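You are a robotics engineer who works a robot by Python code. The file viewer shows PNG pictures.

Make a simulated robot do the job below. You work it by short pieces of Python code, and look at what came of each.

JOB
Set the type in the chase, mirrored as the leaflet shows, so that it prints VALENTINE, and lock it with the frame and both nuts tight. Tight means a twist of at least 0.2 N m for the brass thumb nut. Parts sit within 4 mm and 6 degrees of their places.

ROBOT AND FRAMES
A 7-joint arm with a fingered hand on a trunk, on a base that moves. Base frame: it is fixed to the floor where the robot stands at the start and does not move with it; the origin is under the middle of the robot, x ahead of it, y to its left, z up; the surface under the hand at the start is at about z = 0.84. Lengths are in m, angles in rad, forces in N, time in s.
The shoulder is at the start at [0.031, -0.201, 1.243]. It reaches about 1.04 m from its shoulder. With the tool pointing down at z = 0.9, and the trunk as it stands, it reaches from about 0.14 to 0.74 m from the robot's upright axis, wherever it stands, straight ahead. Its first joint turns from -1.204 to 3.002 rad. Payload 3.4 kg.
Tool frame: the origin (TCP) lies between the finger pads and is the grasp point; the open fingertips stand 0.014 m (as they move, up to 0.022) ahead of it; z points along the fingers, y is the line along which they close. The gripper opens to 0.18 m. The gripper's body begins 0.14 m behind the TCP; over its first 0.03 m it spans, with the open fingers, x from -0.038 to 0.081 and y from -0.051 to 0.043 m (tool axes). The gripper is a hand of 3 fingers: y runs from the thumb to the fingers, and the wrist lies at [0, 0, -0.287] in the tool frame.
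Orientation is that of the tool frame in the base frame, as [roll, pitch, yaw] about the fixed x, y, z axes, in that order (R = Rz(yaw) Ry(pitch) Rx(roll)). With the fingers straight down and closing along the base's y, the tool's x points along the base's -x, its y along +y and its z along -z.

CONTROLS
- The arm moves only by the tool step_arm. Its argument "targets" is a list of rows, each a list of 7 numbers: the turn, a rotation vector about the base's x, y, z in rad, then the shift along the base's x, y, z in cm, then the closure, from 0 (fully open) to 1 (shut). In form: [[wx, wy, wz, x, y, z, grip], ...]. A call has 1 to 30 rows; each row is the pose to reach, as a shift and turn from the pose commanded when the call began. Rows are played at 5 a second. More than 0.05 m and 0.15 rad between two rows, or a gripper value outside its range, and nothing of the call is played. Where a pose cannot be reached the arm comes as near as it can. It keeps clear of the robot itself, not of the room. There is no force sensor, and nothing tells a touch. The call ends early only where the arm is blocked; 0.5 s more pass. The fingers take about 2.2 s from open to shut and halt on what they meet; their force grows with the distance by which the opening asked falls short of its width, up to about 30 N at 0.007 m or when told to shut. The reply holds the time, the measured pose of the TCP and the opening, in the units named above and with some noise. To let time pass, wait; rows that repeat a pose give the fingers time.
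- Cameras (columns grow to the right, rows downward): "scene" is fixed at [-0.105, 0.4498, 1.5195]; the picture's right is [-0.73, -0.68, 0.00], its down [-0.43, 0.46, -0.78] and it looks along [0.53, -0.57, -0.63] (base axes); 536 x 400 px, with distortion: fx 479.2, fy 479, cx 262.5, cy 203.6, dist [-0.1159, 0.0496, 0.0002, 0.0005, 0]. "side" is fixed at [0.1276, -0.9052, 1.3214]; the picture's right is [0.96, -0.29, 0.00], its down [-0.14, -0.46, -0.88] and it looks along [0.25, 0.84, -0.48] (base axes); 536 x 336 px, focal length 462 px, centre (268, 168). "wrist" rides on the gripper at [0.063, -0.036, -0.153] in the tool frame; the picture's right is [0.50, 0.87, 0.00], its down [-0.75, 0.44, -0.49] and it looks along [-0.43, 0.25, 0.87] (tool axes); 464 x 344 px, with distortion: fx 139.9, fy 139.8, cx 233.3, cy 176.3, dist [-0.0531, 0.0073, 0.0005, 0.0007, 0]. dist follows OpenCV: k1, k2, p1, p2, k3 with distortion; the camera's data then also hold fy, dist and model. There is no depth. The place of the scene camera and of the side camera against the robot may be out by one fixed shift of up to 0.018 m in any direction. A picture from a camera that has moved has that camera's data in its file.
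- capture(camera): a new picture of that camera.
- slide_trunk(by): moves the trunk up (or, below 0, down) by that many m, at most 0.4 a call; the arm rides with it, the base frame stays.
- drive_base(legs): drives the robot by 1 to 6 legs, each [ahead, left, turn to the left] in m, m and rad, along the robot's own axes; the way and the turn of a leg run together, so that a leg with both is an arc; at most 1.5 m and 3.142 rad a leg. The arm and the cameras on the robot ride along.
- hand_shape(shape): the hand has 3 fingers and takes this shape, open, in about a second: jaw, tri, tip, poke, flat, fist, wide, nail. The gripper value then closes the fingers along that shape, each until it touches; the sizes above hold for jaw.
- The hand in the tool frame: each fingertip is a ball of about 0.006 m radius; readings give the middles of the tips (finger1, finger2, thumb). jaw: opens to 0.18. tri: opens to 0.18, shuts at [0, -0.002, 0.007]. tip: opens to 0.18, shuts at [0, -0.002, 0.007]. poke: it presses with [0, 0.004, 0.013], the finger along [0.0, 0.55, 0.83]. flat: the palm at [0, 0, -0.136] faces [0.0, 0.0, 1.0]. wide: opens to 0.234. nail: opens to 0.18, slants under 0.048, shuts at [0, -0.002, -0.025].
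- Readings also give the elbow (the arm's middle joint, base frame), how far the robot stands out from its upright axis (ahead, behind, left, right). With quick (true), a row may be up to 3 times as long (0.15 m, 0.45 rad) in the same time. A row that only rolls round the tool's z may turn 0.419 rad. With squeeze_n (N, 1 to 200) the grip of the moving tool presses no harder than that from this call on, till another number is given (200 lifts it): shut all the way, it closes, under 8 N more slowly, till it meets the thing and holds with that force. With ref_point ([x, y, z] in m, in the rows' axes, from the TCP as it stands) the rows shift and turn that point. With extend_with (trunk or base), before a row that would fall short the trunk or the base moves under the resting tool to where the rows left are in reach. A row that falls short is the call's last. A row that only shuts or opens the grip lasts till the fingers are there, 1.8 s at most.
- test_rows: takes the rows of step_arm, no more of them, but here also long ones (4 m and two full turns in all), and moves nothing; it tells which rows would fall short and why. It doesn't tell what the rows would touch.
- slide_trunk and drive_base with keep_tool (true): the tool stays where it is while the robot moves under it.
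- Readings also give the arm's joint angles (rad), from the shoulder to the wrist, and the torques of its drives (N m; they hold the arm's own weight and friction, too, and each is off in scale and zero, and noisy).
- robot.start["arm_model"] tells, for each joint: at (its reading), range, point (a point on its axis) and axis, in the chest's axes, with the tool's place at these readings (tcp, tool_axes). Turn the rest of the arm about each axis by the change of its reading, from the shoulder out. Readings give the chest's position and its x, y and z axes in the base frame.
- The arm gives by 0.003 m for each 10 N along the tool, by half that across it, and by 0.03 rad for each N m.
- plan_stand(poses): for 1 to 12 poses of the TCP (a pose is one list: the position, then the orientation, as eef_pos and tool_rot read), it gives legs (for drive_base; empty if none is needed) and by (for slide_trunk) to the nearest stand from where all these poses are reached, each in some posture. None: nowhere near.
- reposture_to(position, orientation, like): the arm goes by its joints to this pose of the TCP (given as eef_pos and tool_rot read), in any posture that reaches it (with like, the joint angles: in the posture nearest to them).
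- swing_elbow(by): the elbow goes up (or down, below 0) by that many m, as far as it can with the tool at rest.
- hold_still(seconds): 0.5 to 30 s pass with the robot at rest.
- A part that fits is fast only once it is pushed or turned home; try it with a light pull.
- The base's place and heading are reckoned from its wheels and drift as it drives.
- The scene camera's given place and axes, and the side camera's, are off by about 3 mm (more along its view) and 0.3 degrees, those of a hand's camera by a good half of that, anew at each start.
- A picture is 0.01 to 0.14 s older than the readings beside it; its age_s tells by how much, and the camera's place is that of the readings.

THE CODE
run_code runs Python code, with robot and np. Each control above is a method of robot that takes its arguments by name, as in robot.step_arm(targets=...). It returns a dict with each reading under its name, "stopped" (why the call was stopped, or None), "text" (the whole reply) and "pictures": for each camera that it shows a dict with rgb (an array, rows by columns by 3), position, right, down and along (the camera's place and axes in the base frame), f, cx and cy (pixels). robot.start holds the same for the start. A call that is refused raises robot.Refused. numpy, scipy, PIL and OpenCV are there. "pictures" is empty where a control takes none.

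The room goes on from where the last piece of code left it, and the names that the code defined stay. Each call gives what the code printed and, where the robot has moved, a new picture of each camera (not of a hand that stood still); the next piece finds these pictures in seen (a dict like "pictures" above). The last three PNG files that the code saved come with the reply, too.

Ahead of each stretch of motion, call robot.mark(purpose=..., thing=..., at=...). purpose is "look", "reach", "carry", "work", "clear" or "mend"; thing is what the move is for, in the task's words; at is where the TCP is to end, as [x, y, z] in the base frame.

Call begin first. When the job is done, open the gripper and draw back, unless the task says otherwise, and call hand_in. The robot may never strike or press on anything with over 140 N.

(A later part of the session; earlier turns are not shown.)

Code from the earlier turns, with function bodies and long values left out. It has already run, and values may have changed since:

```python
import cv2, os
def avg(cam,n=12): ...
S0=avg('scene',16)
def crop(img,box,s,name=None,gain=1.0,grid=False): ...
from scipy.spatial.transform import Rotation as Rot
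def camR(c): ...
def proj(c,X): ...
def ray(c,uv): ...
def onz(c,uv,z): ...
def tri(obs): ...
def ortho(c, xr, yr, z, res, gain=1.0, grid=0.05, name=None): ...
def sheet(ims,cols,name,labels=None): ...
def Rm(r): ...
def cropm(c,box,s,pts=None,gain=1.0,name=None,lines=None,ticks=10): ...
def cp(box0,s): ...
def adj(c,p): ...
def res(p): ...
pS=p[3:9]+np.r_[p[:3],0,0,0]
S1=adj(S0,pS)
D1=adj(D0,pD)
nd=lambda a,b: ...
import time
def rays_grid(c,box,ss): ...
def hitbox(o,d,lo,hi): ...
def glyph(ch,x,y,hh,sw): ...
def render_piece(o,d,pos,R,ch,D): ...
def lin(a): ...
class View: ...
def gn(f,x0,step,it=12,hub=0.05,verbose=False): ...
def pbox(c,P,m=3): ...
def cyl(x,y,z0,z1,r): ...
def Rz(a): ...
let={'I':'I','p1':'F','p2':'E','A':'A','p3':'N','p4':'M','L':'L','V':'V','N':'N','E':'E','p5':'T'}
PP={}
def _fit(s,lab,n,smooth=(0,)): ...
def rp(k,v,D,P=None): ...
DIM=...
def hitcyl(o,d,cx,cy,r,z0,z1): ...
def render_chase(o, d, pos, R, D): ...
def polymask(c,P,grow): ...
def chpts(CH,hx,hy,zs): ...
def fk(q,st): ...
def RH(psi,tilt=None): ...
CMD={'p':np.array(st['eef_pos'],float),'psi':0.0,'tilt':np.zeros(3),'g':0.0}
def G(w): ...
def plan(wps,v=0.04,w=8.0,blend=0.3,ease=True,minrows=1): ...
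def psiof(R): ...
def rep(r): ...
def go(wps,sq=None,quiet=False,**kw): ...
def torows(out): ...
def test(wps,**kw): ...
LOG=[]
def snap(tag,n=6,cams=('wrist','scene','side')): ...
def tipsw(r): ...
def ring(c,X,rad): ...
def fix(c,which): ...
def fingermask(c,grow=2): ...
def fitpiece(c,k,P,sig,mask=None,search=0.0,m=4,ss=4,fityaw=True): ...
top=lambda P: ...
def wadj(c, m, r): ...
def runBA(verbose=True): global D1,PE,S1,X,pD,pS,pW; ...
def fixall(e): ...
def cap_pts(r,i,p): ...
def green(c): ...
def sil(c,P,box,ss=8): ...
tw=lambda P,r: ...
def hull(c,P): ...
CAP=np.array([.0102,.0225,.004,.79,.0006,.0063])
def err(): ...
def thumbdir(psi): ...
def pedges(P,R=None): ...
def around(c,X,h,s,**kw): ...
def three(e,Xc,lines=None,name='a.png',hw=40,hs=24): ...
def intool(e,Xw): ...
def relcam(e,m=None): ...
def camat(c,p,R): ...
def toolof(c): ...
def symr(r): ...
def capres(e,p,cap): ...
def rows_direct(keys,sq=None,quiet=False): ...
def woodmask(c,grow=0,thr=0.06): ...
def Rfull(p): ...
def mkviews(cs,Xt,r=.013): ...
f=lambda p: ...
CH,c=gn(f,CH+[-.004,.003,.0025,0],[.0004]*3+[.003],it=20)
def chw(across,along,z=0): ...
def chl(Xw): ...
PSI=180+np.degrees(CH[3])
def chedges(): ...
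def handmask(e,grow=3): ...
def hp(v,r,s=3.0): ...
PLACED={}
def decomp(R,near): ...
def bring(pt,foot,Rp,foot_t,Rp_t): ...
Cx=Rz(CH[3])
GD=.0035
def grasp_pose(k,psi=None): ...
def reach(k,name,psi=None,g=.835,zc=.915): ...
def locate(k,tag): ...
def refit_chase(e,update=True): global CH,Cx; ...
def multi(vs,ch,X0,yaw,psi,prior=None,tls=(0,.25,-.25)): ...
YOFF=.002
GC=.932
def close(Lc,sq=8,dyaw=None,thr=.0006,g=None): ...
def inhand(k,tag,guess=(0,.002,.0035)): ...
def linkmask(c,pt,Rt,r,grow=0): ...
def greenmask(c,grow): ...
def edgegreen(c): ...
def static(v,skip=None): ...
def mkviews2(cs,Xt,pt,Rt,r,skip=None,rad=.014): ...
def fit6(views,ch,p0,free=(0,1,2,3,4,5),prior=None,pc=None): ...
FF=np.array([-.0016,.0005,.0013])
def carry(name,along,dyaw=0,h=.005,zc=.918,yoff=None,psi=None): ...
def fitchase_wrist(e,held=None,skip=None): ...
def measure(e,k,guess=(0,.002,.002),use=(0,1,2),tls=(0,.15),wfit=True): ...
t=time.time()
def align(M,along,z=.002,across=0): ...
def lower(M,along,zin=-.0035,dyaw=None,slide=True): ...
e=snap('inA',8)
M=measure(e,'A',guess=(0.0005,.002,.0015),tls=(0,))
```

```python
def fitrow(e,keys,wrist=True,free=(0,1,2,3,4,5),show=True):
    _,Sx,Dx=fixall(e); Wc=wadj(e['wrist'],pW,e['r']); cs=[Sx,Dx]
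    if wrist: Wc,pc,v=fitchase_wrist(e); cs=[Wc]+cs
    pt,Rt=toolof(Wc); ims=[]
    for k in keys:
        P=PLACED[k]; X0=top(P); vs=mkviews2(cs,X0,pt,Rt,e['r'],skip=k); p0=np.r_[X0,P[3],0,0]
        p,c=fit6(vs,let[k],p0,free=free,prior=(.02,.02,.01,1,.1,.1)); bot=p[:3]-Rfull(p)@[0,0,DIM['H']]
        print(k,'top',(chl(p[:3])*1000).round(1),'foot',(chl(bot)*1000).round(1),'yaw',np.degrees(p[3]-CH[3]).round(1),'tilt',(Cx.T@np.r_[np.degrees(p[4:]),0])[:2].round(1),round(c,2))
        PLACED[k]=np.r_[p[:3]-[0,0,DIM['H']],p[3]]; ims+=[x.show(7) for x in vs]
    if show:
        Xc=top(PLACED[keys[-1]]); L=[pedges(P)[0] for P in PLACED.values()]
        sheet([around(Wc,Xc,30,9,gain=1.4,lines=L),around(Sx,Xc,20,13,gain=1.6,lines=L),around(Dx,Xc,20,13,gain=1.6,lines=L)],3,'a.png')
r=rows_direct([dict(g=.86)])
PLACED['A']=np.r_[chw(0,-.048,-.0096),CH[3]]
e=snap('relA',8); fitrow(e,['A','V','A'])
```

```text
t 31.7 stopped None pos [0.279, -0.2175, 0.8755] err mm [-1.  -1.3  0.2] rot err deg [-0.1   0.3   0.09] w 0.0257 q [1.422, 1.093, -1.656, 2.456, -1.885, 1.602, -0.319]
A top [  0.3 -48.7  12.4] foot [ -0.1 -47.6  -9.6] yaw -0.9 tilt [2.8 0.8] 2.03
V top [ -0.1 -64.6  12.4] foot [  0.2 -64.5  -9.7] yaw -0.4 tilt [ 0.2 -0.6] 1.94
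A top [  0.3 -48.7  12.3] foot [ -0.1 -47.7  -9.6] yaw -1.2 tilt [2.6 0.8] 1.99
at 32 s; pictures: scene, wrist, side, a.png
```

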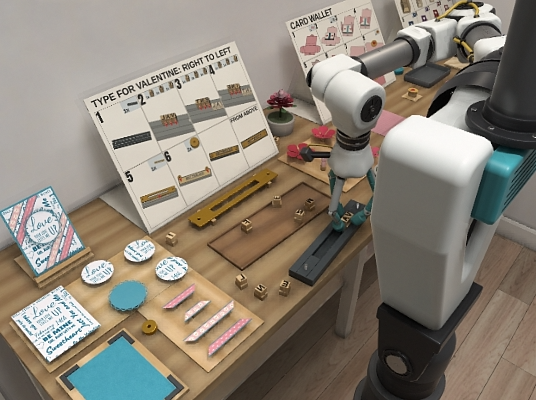

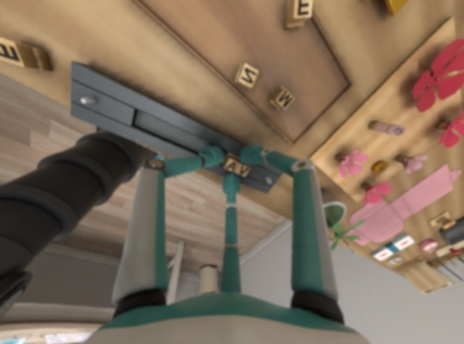

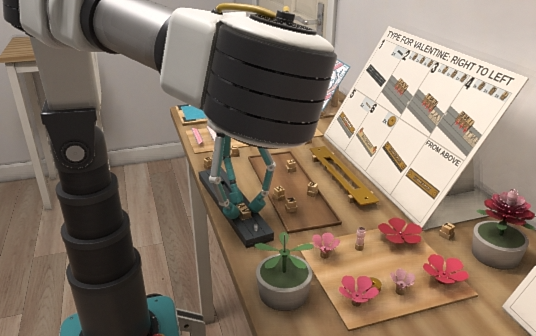

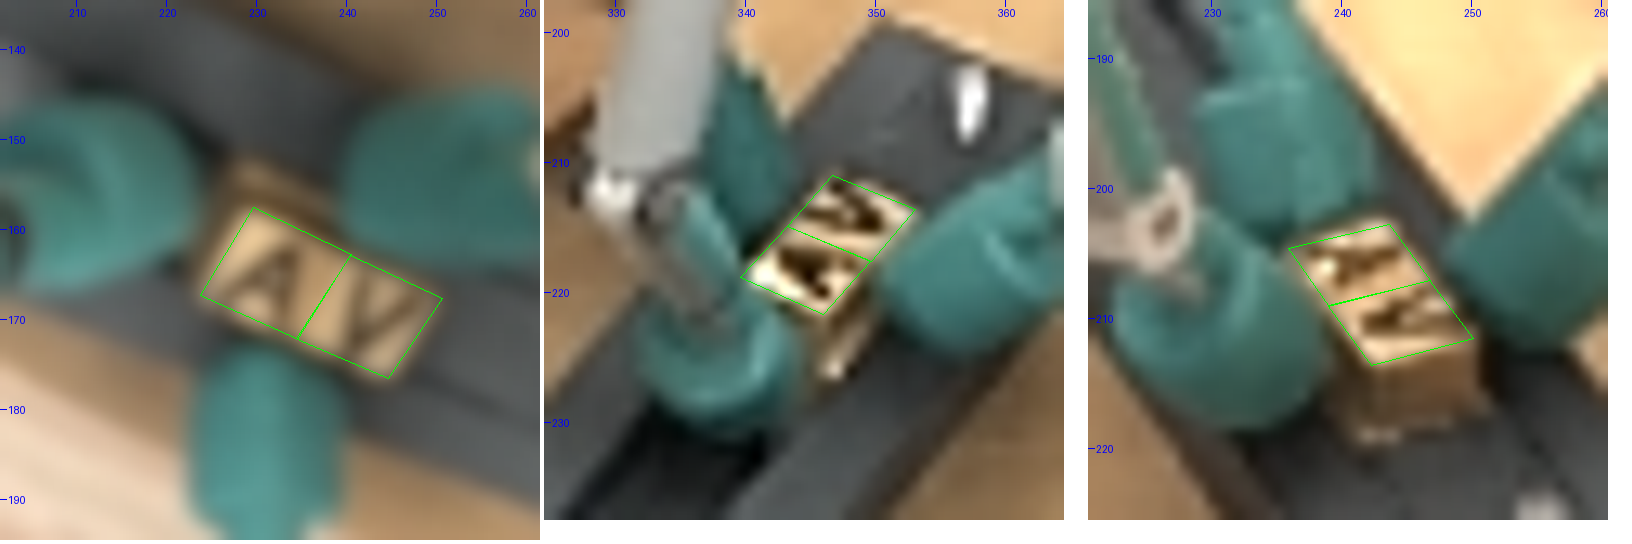

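```python
def byTag(t): return [x for x in LOG if x['tag']==t][-1]
ims=[]
for t_ in('atV','atA2','gripA2'):
    e_=byTag(t_); Wx,Sx,Dx=fixall(e_); pt,Rt=toolof(Wx); s=symr(e_['r']) if t_[0]=='a' else e_['r']
    for c in(Sx,Dx): ims.append(around(c,pt-[0,0,.005],26,10,gain=1.4,lines=[hull(c,pt+cap_pts(s,i,CAP)@Rt.T) for i in range(3)]))
sheet(ims,3,'a.png')
def caps_world(p,psi,w,tilt=None,cap=None):
    rad=w/2+.006; s={'fingertips':[[rad*.866,rad*.5,.007],[-rad*.866,rad*.5,.007],[0,-rad,.007]]}; out=[]
    for i in range(3):
        P=cap_pts(s,i,CAP if cap is None else cap).reshape(32,7,3); side=np.concatenate([P[:,0]+(P[:,1]-P[:,0])*a for a in np.linspace(0,1,8)])
        out.append(np.asarray(p)+np.r_[P.reshape(-1,3),side]@RH(psi,tilt).T)
    return out
def sdf_piece(Pts,P,R=None):
    q=(Pts-P[:3])@(Rz(P[3]) if R is None else R)
    def box(c,h): d=np.abs(q-c)-h; return np.linalg.norm(np.maximum(d,0),axis=1)+np.minimum(d.max(1),0)
    return np.minimum(np.minimum(box([0,0,.005],[.0098,.008,.005]),box([0,0,.016],[.0075,.008,.006])),box([0,0,.0225],[.006,.005,.001])).min()
def clear(k,others,w,off=(0,0,0),tilt=None,psi=None):
    tgt,psi=grasp_pose(k,psi); C=caps_world(tgt+RH(psi)@np.array(off),psi,w,tilt)
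    return {o:[round(sdf_piece(c,PP[o])*1000,1) for c in C] for o in [k]+others}
for k in('L','E','N'): print(k,PP[k],np.degrees(PP[k][3]))
for w,off,tl in((.03,(0,0,0),None),(.024,(0,0,0),None),(.018,(0,0,0),None),(.024,(.002,0,-.001),None),(.024,(.001,0,-.0005),[-2,6,0]),(.024,(.001,0,0),[-3,10,0])):
    print(w,off,tl,clear('L',['N'],w,off,tl))
print('E',clear('E',['N'],.03))
```

```text
L [ 0.3273  0.0409  0.8383 -0.2174] -12.45829578420313
E [ 0.2576 -0.0014  0.8383 -1.1945] -68.44055618364966
N [0.2841 0.0359 0.8382 0.0735] 4.212634923068723
0.03 (0, 0, 0) None {'L': [np.float64(5.3), np.float64(5.3), np.float64(10.1)], 'N': [np.float64(43.0), np.float64(-3.7), np.float64(36.8)]}
0.024 (0, 0, 0) None {'L': [np.float64(2.5), np.float64(2.5), np.float64(7.1)], 'N': [np.float64(40.6), np.float64(-2.5), np.float64(34.7)]}
0.018 (0, 0, 0) None {'L': [np.float64(-0.2), np.float64(-0.2), np.float64(4.1)], 'N': [np.float64(38.4), np.float64(-1.1), np.float64(32.8)]}
0.024 (0.002, 0, -0.001) None {'L': [np.float64(4.5), np.float64(0.5), np.float64(7.1)], 'N': [np.float64(42.8), np.float64(-0.9), np.float64(36.4)]}
0.024 (0.001, 0, -0.0005) [-2, 6, 0] {'L': [np.float64(2.9), np.float64(2.0), np.float64(6.7)], 'N': [np.float64(40.8), np.float64(-0.1), np.float64(34.5)]}
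0.024 (0.001, 0, 0) [-3, 10, 0] {'L': [np.float64(2.5), np.float64(2.3), np.float64(6.5)], 'N': [np.float64(40.0), np.float64(0.9), np.float64(33.8)]}
E {'E': [np.float64(5.3), np.float64(5.3), np.float64(10.1)], 'N': [np.float64(47.9), np.float64(27.8), np.float64(6.5)]}
at 32 s; pictures: a.png
```

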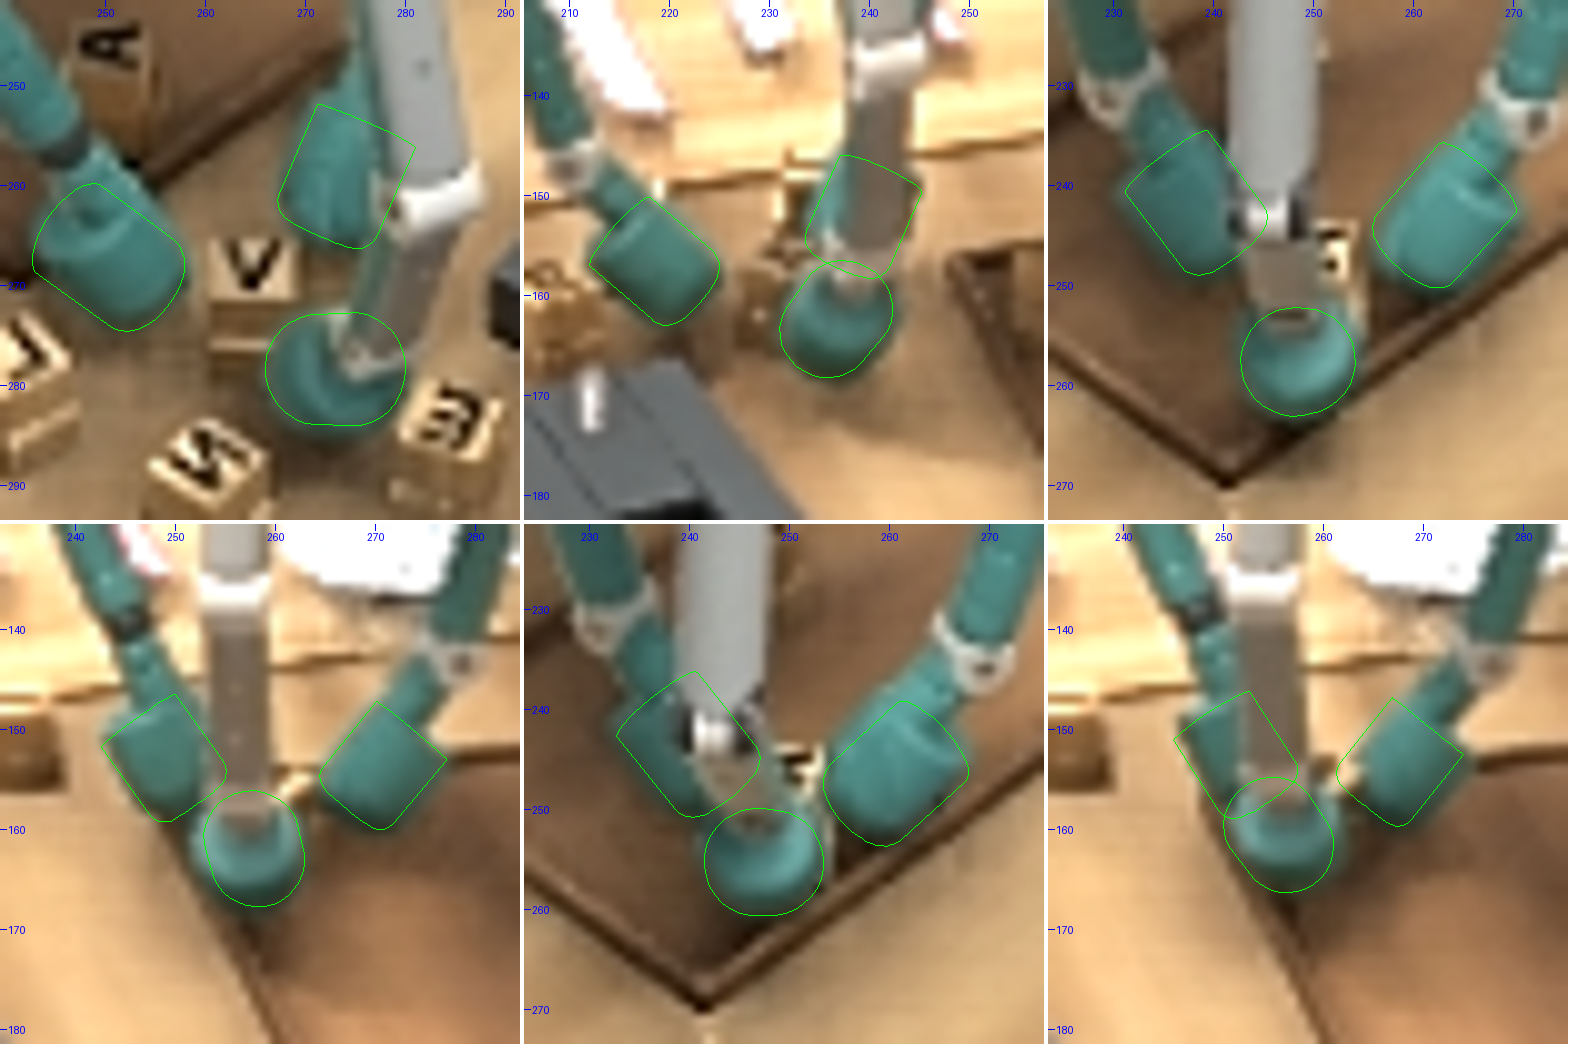

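```python
def lean(psi,a,b=0):
    """hand's top leans a deg toward the thumb, b deg toward tool +x"""
    t=thumbdir(psi); x=RH(psi)[:,0]; return np.cross([0,0,1.],t)*a+np.cross([0,0,1.],x)*b
def grasp_pose2(k,psi,tilt,yoff,gd=GD,xoff=0):
    # pinch point (tool y=.005,z=.007) lies gd under the top
    pin=top(PP[k])-thumbdir(psi)*(.005-yoff)-[0,0,gd]+RH(psi)[:,0]*xoff
    return pin-RH(psi,tilt)@[0,.005,.007]
for dpsi in(0,5):
  for a,b in((8,0),(12,0),(10,4),(12,5)):
    psi=167.5+dpsi; tl=lean(psi,a,b); out=[]
    for w,xo in((.023,.001),(.018,0)):
        C=caps_world(grasp_pose2('L',psi,tl,.003,.0033,xo),psi,w,tl); out.append(([round(float(sdf_piece(c,PP['L']))*1000,1) for c in C],round(float(sdf_piece(C[1],PP['N']))*1000,1),[round(float(c[:,2].min()-.8383)*1000,1) for c in C]))
    print(dpsi,a,b,out)
```

```text
0 8 0 [([2.8, 0.8, 7.5], -0.8, [7.9, 7.9, 2.7]), ([-0.4, -0.4, 5.0], 0.4, [7.7, 7.7, 3.0])]
0 12 0 [([2.8, 0.8, 7.3], 0.0, [8.4, 8.4, 0.7]), ([-0.4, -0.4, 4.9], 0.6, [8.2, 8.2, 1.2])]
0 10 4 [([2.8, 0.7, 7.4], 1.1, [6.7, 9.7, 1.7]), ([-0.3, -0.5, 4.9], 1.9, [6.6, 9.4, 2.1])]
0 12 5 [([2.9, 0.7, 7.3], 1.5, [6.5, 10.4, 0.7]), ([-0.3, -0.5, 4.9], 2.7, [6.5, 10.0, 1.3])]
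5 8 0 [([3.5, 0.5, 7.5], -0.4, [7.9, 7.9, 2.7]), ([0.2, -0.7, 4.9], 0.7, [7.7, 7.7, 3.0])]
5 12 0 [([3.5, 0.5, 7.3], 0.0, [8.4, 8.4, 0.7]), ([0.2, -0.7, 4.8], 0.8, [8.2, 8.2, 1.2])]
5 10 4 [([3.5, 0.4, 7.4], 1.4, [6.7, 9.7, 1.7]), ([0.2, -0.7, 4.9], 2.1, [6.6, 9.4, 2.1])]
5 12 5 [([3.5, 0.3, 7.3], 1.8, [6.5, 10.4, 0.7]), ([0.3, -0.7, 4.8], 2.9, [6.5, 10.0, 1.3])]
at 32 s; pictures: none, as the robot has not moved
```

```python
for dpsi in(0,5):
  for a,b in((0,6),(3,6),(0,9),(3,9)):
    psi=167.5+dpsi; tl=lean(psi,a,b); out=[]
    for w,xo in((.0235,.0007),(.018,0)):
        C=caps_world(grasp_pose2('L',psi,tl,.002,.003,xo),psi,w,tl); out.append(([round(float(sdf_piece(c,PP['L']))*1000,1) for c in C],round(float(sdf_piece(C[1],PP['N']))*1000,1),[round(float(c[:,2].min()-.8383)*1000,1) for c in C]))
    print(dpsi,a,b,out)
e_=byTag('atA2'); Wx,_,_=fixall(e_)
for k in('L','N'):
    Q,v,c=fitpiece(Wx,k,PP[k],1.15,handmask(e_,0),search=.003); print(k,((Q-PP[k])[:2]*1000).round(1),np.degrees(Q[3]).round(1))
Q,v,c=fitpiece(adj(LOG[-1]['scene'],pS),'L',PP['L'],.22,m=2,ss=5); print(Q-PP['L'])
```

```text
0 0 6 [([2.9, 1.4, 6.9], 0.1, [4.9, 9.5, 7.2]), ([-0.3, -0.2, 4.1], 1.2, [5.1, 9.2, 7.2])]
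0 3 6 [([3.0, 1.4, 6.9], 0.3, [5.3, 9.9, 5.6]), ([-0.3, -0.3, 4.1], 1.8, [5.4, 9.6, 5.7])]
0 0 9 [([2.8, 1.3, 6.9], 1.1, [3.8, 10.7, 7.1]), ([-0.3, -0.3, 4.1], 2.5, [4.1, 10.3, 7.1])]
0 3 9 [([2.9, 1.3, 6.9], 1.7, [4.1, 11.1, 5.5]), ([-0.3, -0.4, 4.1], 2.7, [4.4, 10.6, 5.7])]
5 0 6 [([3.5, 0.9, 6.9], 0.6, [4.9, 9.5, 7.2]), ([0.3, -0.8, 4.1], 1.6, [5.1, 9.2, 7.2])]
5 3 6 [([3.5, 0.9, 6.8], 0.8, [5.3, 9.9, 5.6]), ([0.3, -0.8, 4.0], 2.1, [5.4, 9.6, 5.7])]
5 0 9 [([3.4, 0.8, 6.9], 1.4, [3.8, 10.7, 7.1]), ([0.2, -0.8, 4.1], 3.0, [4.1, 10.3, 7.1])]
5 3 9 [([3.4, 0.7, 6.8], 2.0, [4.1, 11.1, 5.5]), ([0.2, -0.6, 4.0], 3.2, [4.4, 10.6, 5.7])]
L [ 0.1 -0.2] -12.1
N [-0.3 -0.3] 2.6
[ 0.      0.      0.     -0.0003]
at 32 s; pictures: none, as the robot has not moved
```

```python
def reach2(k,name,psi,tilt,g=.86,zc=.915,above=0.0,gd=GD,xoff=0,yoff=None):
    tgt=grasp_pose2(k,psi,tilt,YOFF if yoff is None else yoff,gd,xoff); c=tgt-FF+[0,0,above]; p0=CMD['p']; u=c-p0; u[2]=0; L=np.linalg.norm(u); u/=L
    robot.mark(purpose='reach',thing=name,at=tgt.tolist())
    r=go([dict(p=p0+[0,0,.022],v=.012),dict(p=np.r_[(p0+u*min(.025,L/3))[:2],zc],g=g,v=.03),dict(p=np.r_[(c-u*min(.02,L/3))[:2],zc],psi=psi,tilt=np.array(tilt,float),v=.04),dict(p=c+[0,0,.022-above],v=.02),dict(p=c,v=.008)])
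    return tgt
psi=170.5; tl=lean(psi,2,7)
tgt=reach2('L','type L',psi,tl,above=.008,gd=.003,xoff=.0007); Lc=locate('L','overL')
def need(k,Lc,gd,xoff=0,yoff=None):
    old=PP[k].copy(); PP[k][:2]=Lc['Q'][:2]; t=grasp_pose2(k,CMD['psi'],CMD['tilt'],YOFF if yoff is None else yoff,gd,xoff); PP[k]=old
    d=t-Lc['pt']; d[2]=t[2]-(Lc['pt'][2]+Lc['e']['r']['eef_pos'][2])/2; print('need',(d*1000).round(1)); return d
d=need('L',Lc,.003,.0007)
```

```text
t 34.8 stopped None pos [0.3279, 0.0448, 0.8715] err mm [-2.9  2.5  0.7] rot err deg [-0.03 -0.    0.06] w 0.0253 q [1.398, 0.354, -1.588, 1.92, -1.665, 1.569, 0.162]
in tool [-0.   3.4 11.7] yaw off -3.8 (earlier estimate -3.0 ) vs map [0.4 0.2] read z 11.2 3.65
need [-0.2 -1.5 -7.6]
at 35 s; pictures: scene, wrist, side, a.png
```

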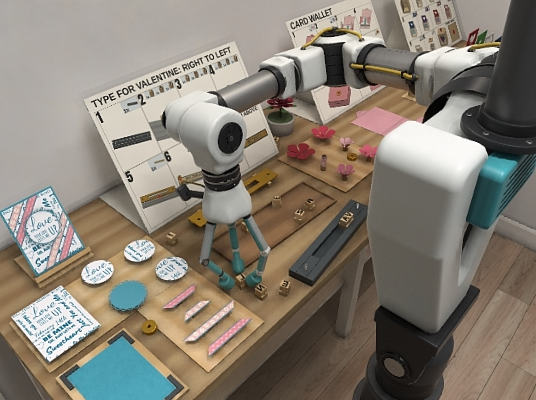

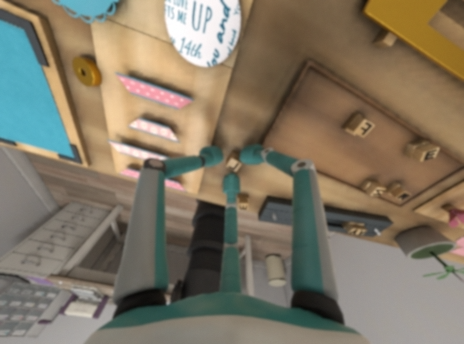

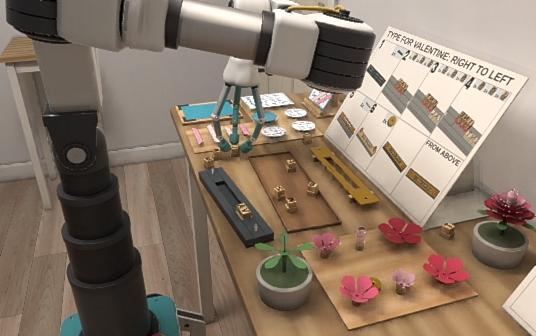

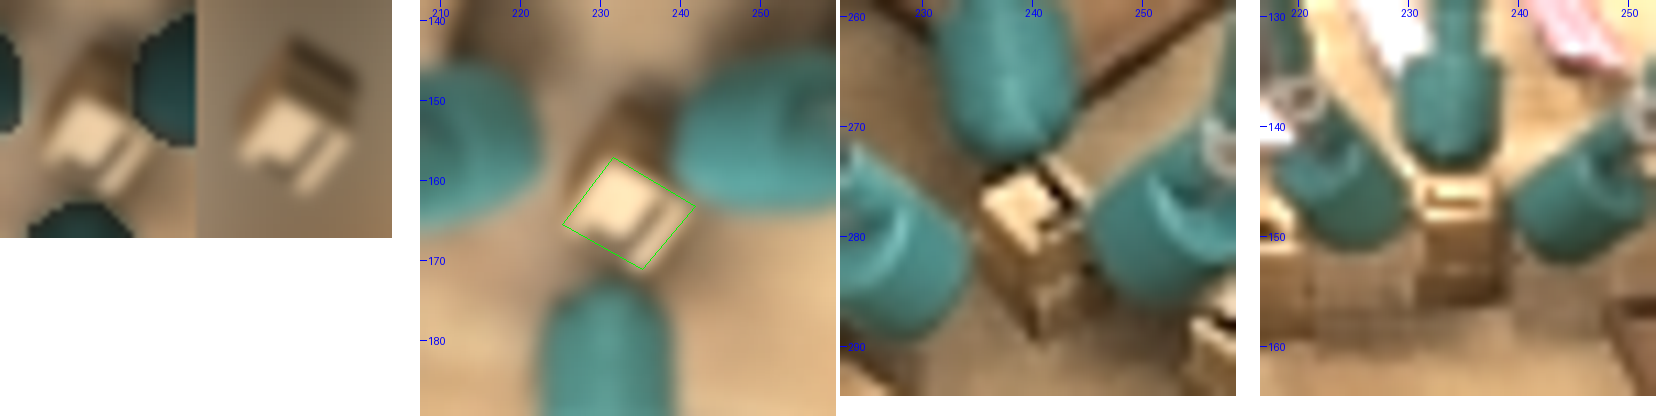

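```python
def down_close(d,dyaw=0,g=None,sq=8):
    p0=CMD['p']; r=rows_direct([dict(p=p0+d*[.8,.8,.3],psi=CMD['psi']+dyaw),dict(p=p0+d*[1,1,.75]),dict(p=p0+d),dict(),dict(g=g or GC)],sq=sq); print(r['fingertips']); return r
r=down_close(d+[0,.0005,0],dyaw=-1.5)
e=snap('gripL',8); three(e,top(PP['L']),[pedges(PP['L'])[0],pedges(PP['N'])[0]],hw=28,hs=28)
```

```text
t 36.9 stopped None pos [0.3295, 0.0425, 0.8646] err mm [-1.1  1.2  1.4] rot err deg [ 0.27 -0.01  0.04] w 0.0163 q [1.386, 0.363, -1.595, 1.92, -1.677, 1.559, 0.182]
[[0.0127, 0.0071, 0.0071], [-0.0124, 0.0059, 0.0062], [-0.0002, -0.0107, 0.0063]]
at 37 s; pictures: scene, wrist, side, a.png
```

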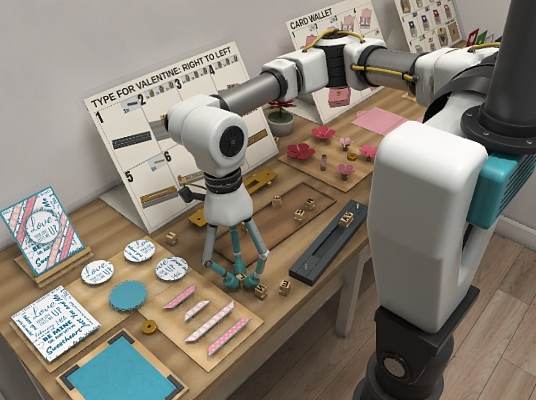

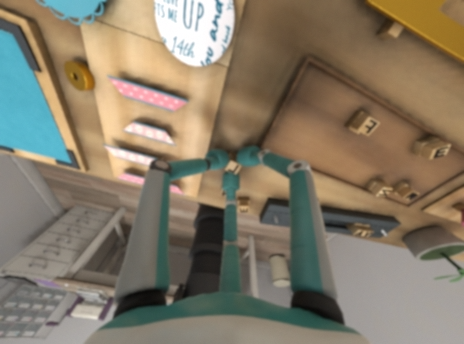

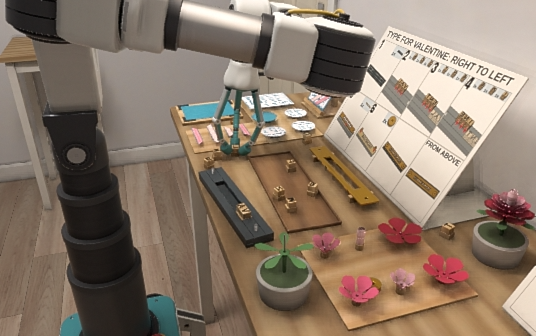

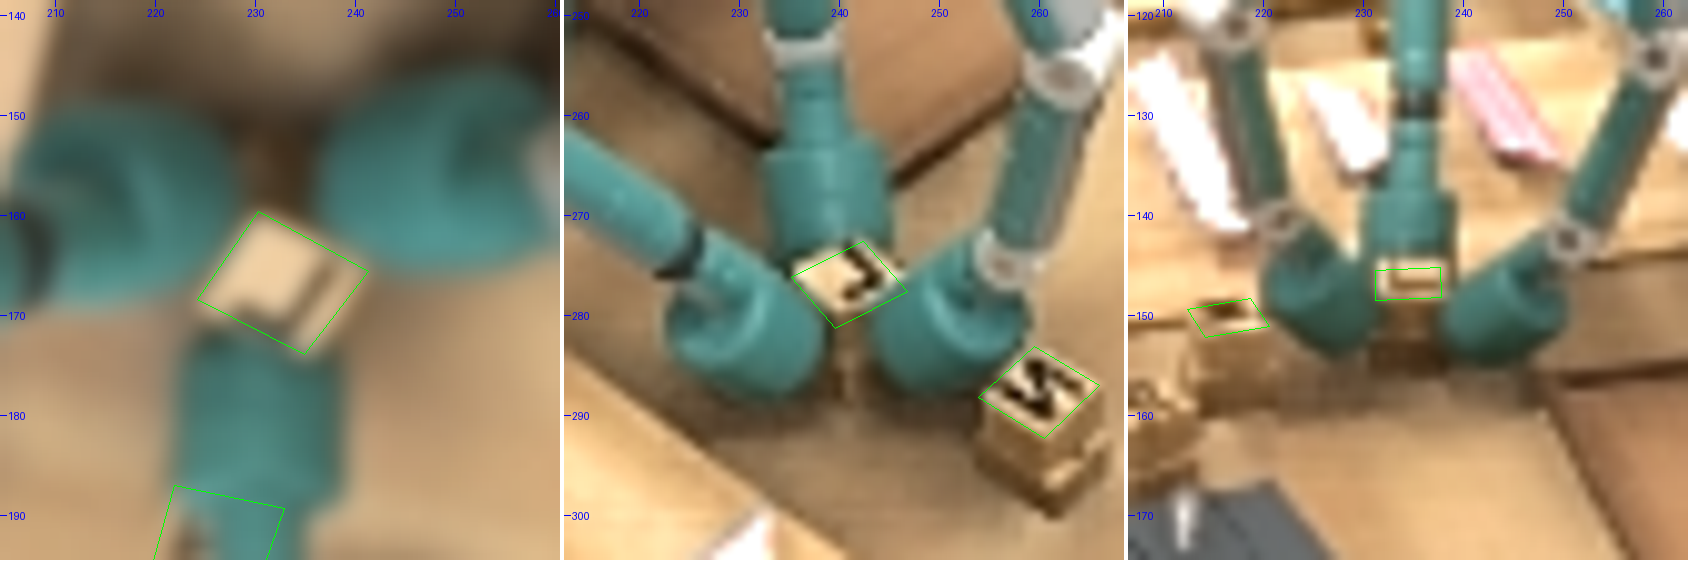

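```python
def held_from(e,P,R=None,rise=.001):
    pt,Rt=toolof(fixall(e)[0]); R=Rz(P[3]) if R is None else R
    Rc=RH(CMD['psi'],CMD['tilt']); return dict(foot=Rc.T@(P[:3]+[0,0,rise]-pt),R=Rc.T@R)
def carry2(name,H,along,h=.004,zc=.918,extra=0,yawoff=0):
    Rh=Rot.from_rotvec(np.radians(lean(PSI,extra))).as_matrix()@Rz(CH[3]+yawoff)@H['R'].T; psi,tilt=decomp(Rh,PSI)
    piv=H['foot']+H['R']@[0,0,.018]; tgt=chw(0,along,h+.018)-Rh@piv; c=tgt-FF; p0=CMD['p']; u=c-p0; u[2]=0; L=np.linalg.norm(u); u/=L
    robot.mark(purpose='carry',thing=name,at=(tgt-[0,0,.008]).tolist())
    r=go([dict(p=p0+[0,0,.028],v=.013),dict(p=np.r_[(p0+u*min(.025,L/3))[:2],zc],v=.03),dict(p=np.r_[(c-u*min(.015,L/3))[:2],zc],psi=psi,tilt=tilt,v=.035),dict(p=c+[0,0,.016],v=.015),dict(p=c,v=.006)])
    print(psi,tilt,r['fingertips']); return piv+H['R']@[0,0,.004]
H=held_from(e,PP['L']); print(H['foot'])
gs=carry2('type L',H,-.0327+.0035,extra=3); e=snap('hoverL',8); M=measure(e,'L',guess=gs,tls=(0,))
```

```text
[0.0024 0.0014 0.0236]
t 40.5 stopped None pos [0.2756, -0.196, 0.8846] err mm [-2.4 -0.2  2.2] rot err deg [ 0.05  0.23 -0.1 ] w 0.0174 q [1.396, 1.019, -1.592, 2.342, -1.71, 1.641, -0.403]
189.57331186306078 [-6.2831  6.0523  0.    ] [[0.0127, 0.0071, 0.0071], [-0.0113, 0.0062, 0.0068], [-0.0002, -0.0107, 0.0063]]
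camfix [-0.6  0.6  0.6 -0.7] tcp [ -0.3 -25.9  28.3] read [ -0.6 -27.3  28.4]
top [  0.1 -29.1  26.7] foot [ -2.1 -27.5   4.8] yaw 2.4 tilt [4.  5.6] 1.673 tool [0.5 3.1 1.8]
at 41 s; pictures: scene, wrist, side, b.png, a.png
```

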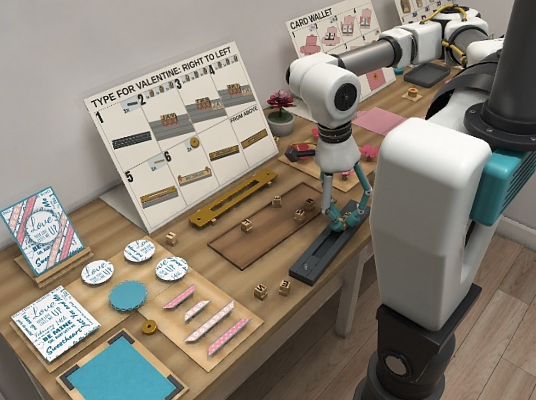

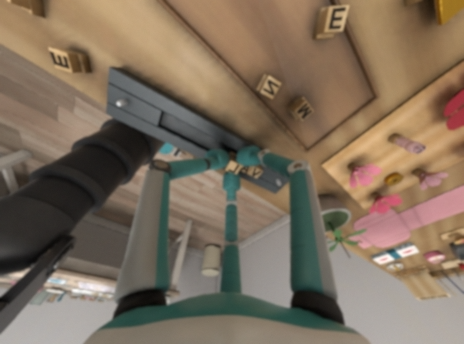

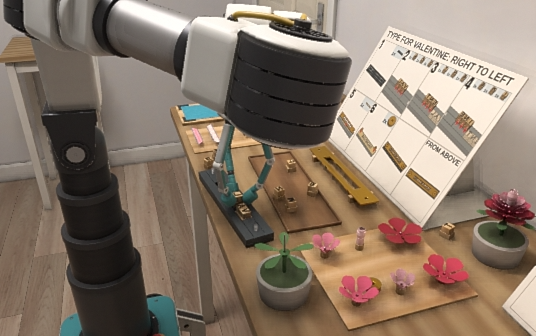

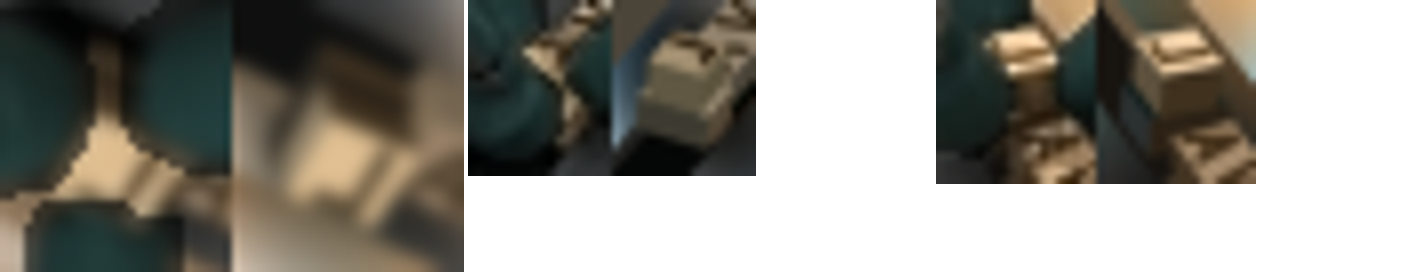

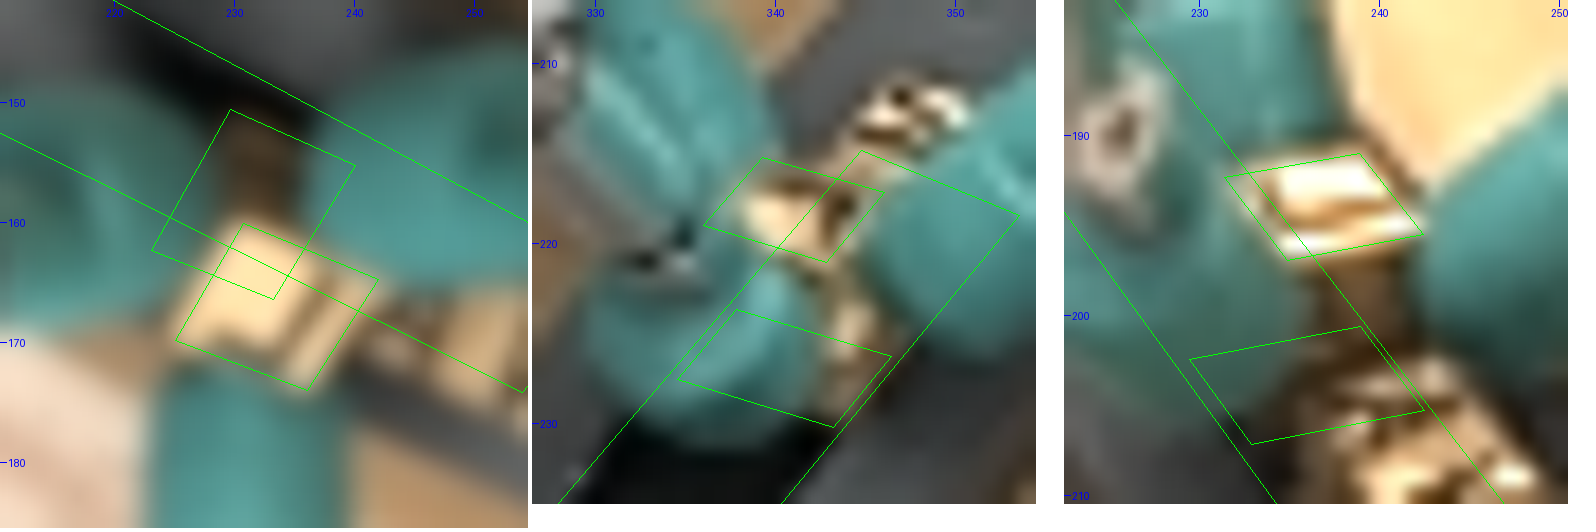

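```python
def align(M,along,z=.002,across=0,gain=.85):
    dR=Rot.from_rotvec(Rot.from_matrix(Rz(CH[3])@M['R'].T).as_rotvec()*gain).as_matrix(); piv=M['p'][:3]
    k=bring(M['pt'],piv,np.eye(3),chw(across,along,z+DIM['H']),dR); r=go([{**k,'w':3.5,'v':.004}]); print(round(k['psi'],1),k['tilt'].round(1),r['fingertips']); return M['Rt'].T@(piv-M['pt'])
gs=align(M,-.0307); e=snap('hoverL2',8); M=measure(e,'L',guess=gs,tls=(0,))
```

```text
t 41.8 stopped None pos [0.2773, -0.1973, 0.8817] err mm [-0.9 -0.   2.2] rot err deg [0.31 0.2  0.23] w 0.0176 q [1.433, 0.986, -1.634, 2.409, -1.791, 1.662, -0.264]
187.1 [-8.9  1.2  0. ] [[0.0119, 0.0068, 0.0057], [-0.0113, 0.0062, 0.0068], [-0.0006, -0.0118, 0.0053]]
camfix [-0.1  1.4  0.4 -1.7] tcp [ -0.1 -26.8  24.5] read [  0.9 -28.8  25.5]
top [  0.6 -30.1  23.5] foot [ -0.6 -29.5   1.5] yaw 1.3 tilt [1.4 3.2] 2.099 tool [0.8 3.1 1.4]
at 42 s; pictures: scene, wrist, side, b.png, a.png
```

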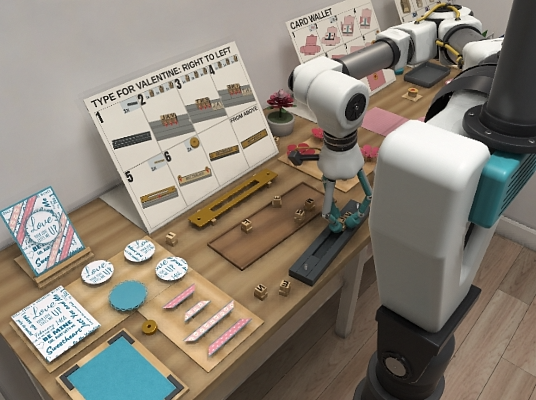

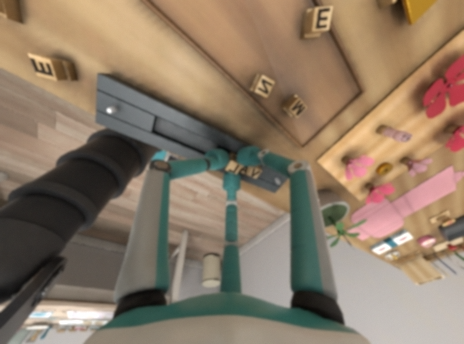

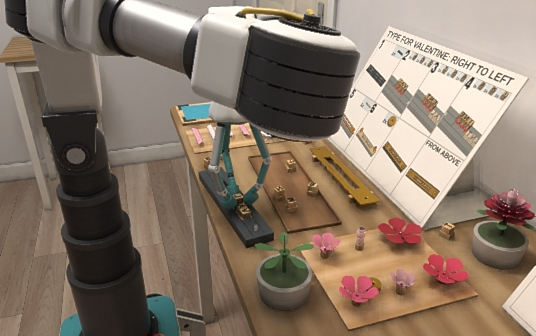

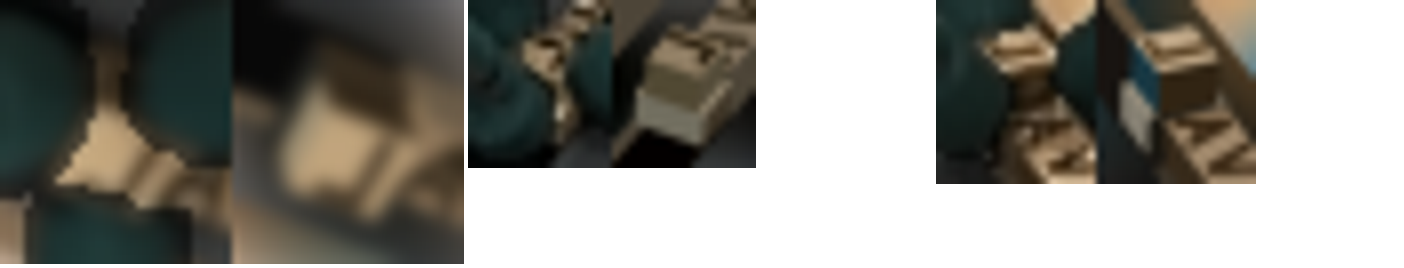

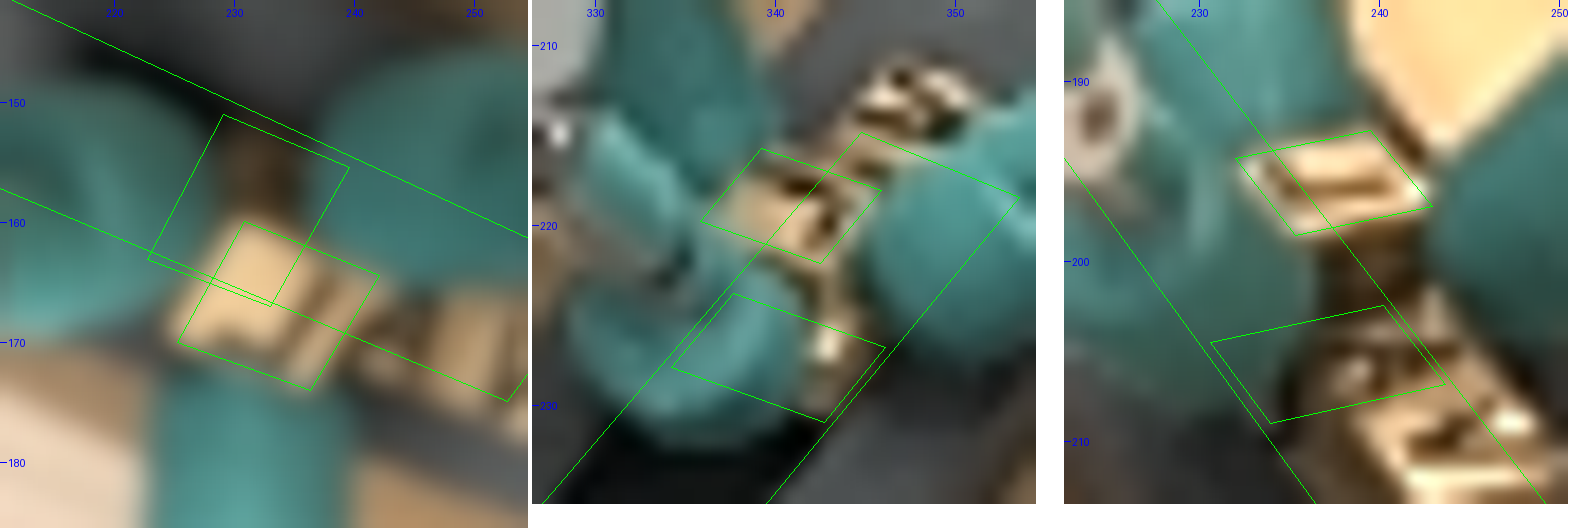

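```python
def lower(M,along,zin=-.0037,dyaw=None):
    f=chl(M['foot']); tp=chl(M['p'][:3]); dyaw=-0.75*np.degrees(M['p'][3]-CH[3]) if dyaw is None else dyaw; p0=CMD['p']; dz=zin-f[2]; da=along-(.6*tp[1]+.4*f[1]); dx=-(.65*f[0]+.35*tp[0])
    ks=[dict(p=p0+Cx@[dx,0,dz*.15],psi=CMD['psi']+dyaw),dict(p=p0+Cx@[dx,0,dz*.45]),dict(p=p0+Cx@[dx,da*.1,dz*.75]),dict(p=p0+Cx@[dx,da*.55,dz]),dict(p=p0+Cx@[dx,da,dz])]
    r=rows_direct(ks); print(r['fingertips']); return M['Rt'].T@(M['p'][:3]-M['pt'])
gs=lower(M,-.0326); e=snap('inL',8); M=measure(e,'L',guess=gs,tls=(0,))
```

```text
t 43.4 stopped None pos [0.2762, -0.1999, 0.8751] err mm [-2.6  0.1  0.8] rot err deg [ 0.03 -0.03  0.03] w 0.0158 q [1.422, 0.993, -1.639, 2.405, -1.81, 1.656, -0.255]
[[0.0116, 0.0059, 0.0064], [-0.0113, 0.0062, 0.0068], [-0.0006, -0.0118, 0.0053]]
camfix [-0.4  1.6 -0.7 -0.5] tcp [  0.1 -30.   18.9] read [ -0.5 -31.2  18.9]
top [  0.4 -33.   17.9] foot [ -0.5 -31.7  -4.1] yaw -0.6 tilt [3.5 2.3] 2.084 tool [0.4 2.9 1.4]
at 43 s; pictures: scene, wrist, side, b.png, a.png
```

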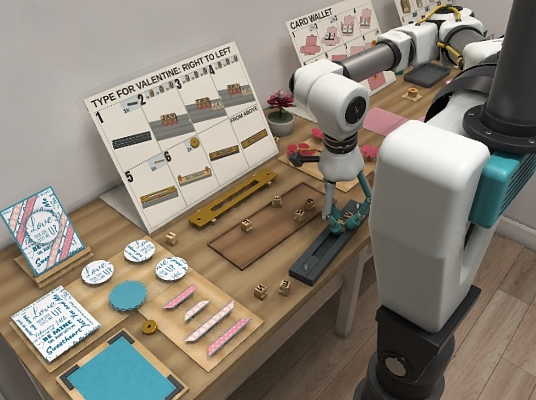

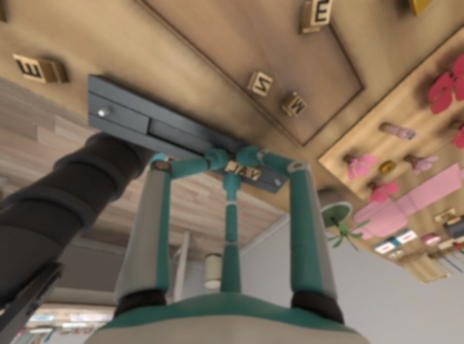

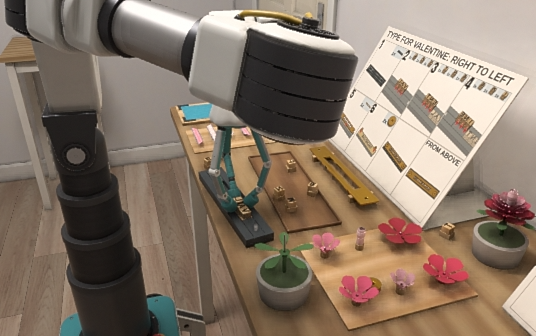

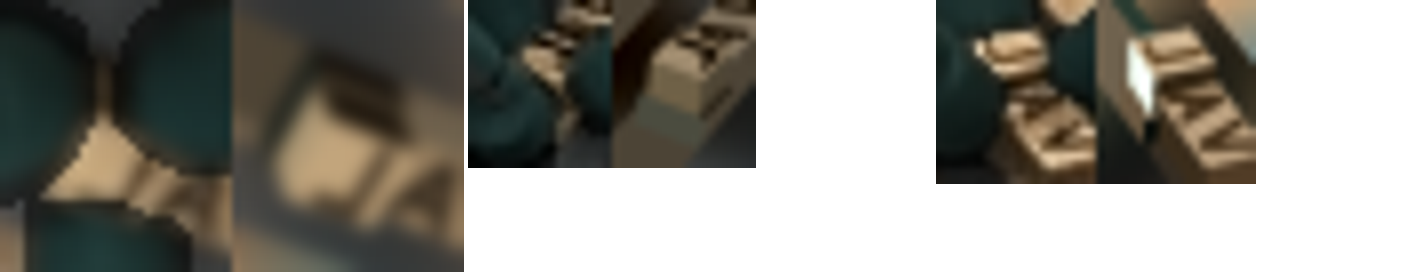

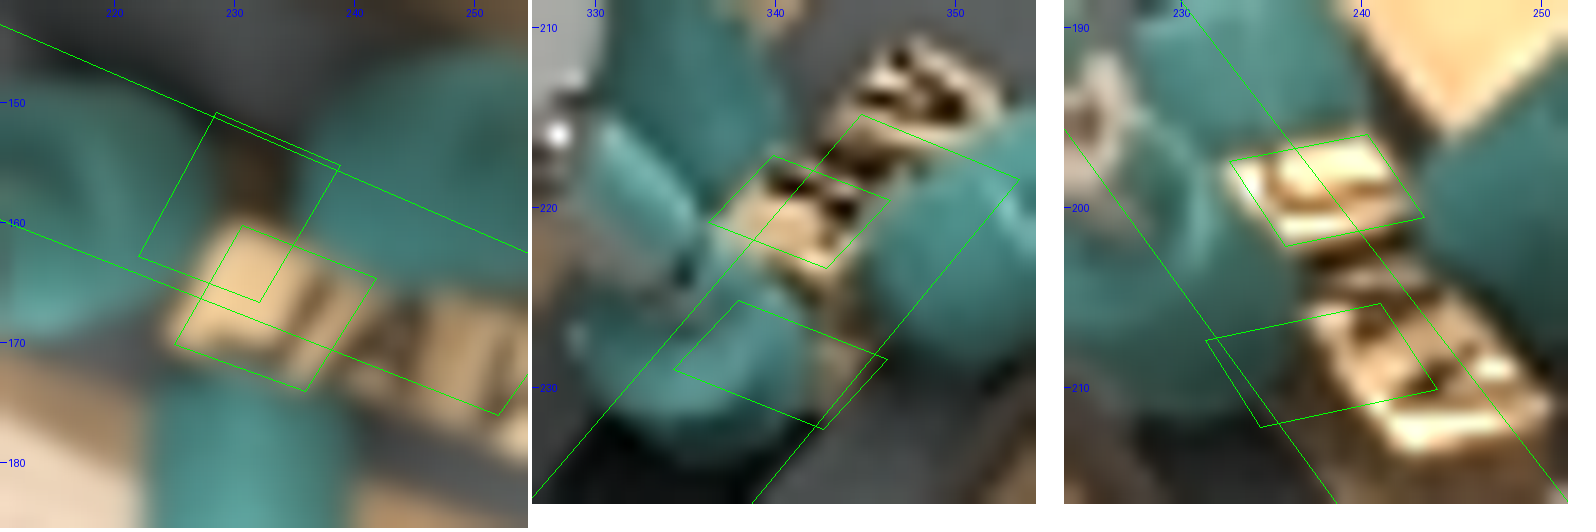

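```python
r=rows_direct([dict(g=.86)])
PLACED['L']=np.r_[chw(0,-.0328,-.0096),CH[3]]
e=snap('relL',8); fitrow(e,['L'])
def sdf_chase(Pts):
    q=(Pts-CH[:3])@Cx; d=np.abs(q-[0,0,-.0085])-[.026,.130,.0085]; s=np.linalg.norm(np.maximum(d,0),axis=1)+np.minimum(d.max(1),0)
    return s.min()
for a,b in((0,0),(0,-4),(0,-7)):
    psi=111.6; tl=lean(psi,a,b)
    for w in(.03,.025,.018):
        C=caps_world(grasp_pose2('E',psi,tl,.0025,.003),psi,w,tl); print(a,b,w,'chase',[round(float(sdf_chase(c))*1000,1) for c in C],'N',[round(float(sdf_piece(c,PP['N']))*1000,1) for c in C])
# tilted E
X0=onz(S1,proj(S0,[.446,-.19,.86]),.866); cs=[S1,D1]
for t_ in('hoverA','hoverL','overL'): cs.append(fixall(byTag(t_))[0])
vs=[View(c,pbox(c,cyl(X0[0],X0[1],X0[2]-.023,X0[2]+.001,.016),2),5 if c['f']>200 else 3,.22 if c['f']>200 else 1.15) for c in cs]
res_=[fit6(vs[:4],'E',[*X0,np.radians(y),tx,ty]) for y in(35,55) for tx,ty in((0,0),(.2,.2),(0,-.25),(.25,0))]
p,c=min(res_,key=lambda o:o[1]); p,c=fit6(vs[:4],'E',p); print('E2',p[:3],np.degrees(p[3:]).round(1),c,[round(o[1],1) for o in res_]); pE2=p
fit6(vs[4:],'E',p,free=(0,1)); sheet([v.show(6) for v in vs],3,'b.png')
```

```text
t 44.8 stopped None pos [0.2766, -0.2012, 0.875] err mm [-2.2 -1.2  0.7] rot err deg [ 0.03 -0.03  0.03] w 0.0256 q [1.422, 0.993, -1.641, 2.405, -1.812, 1.658, -0.255]
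L top [  0.  -32.6  12.5] foot [ -0.  -31.9  -9.5] yaw -0.6 tilt [1.8 0.1] 2.32
0 0 0.03 chase [-0.4, 46.9, 35.3] N [47.7, 27.5, 6.4]
0 0 0.025 chase [1.0, 45.1, 34.2] N [45.2, 26.1, 7.1]
0 0 0.018 chase [3.1, 42.6, 32.9] N [41.8, 24.5, 8.2]
0 -4 0.03 chase [0.5, 46.8, 35.2] N [47.6, 27.2, 6.0]
0 -4 0.025 chase [2.4, 45.0, 34.1] N [45.2, 25.8, 6.7]
0 -4 0.018 chase [4.8, 42.5, 32.7] N [41.8, 24.2, 7.6]
0 -7 0.03 chase [1.9, 46.7, 35.2] N [47.5, 27.0, 5.6]
0 -7 0.025 chase [3.4, 44.9, 34.0] N [45.1, 25.7, 6.2]
0 -7 0.018 chase [5.8, 42.3, 32.6] N [41.7, 24.1, 7.1]
E2 [ 0.4335 -0.1767  0.8639] [44.6 -2.5  0.5] 52.15754947791121 [np.float64(52.2), np.float64(52.2), np.float64(52.2), np.float64(55.3), np.float64(52.2), np.float64(52.2), np.float64(55.5), np.float64(55.6)]
at 45 s; pictures: scene, wrist, side, a.png
```

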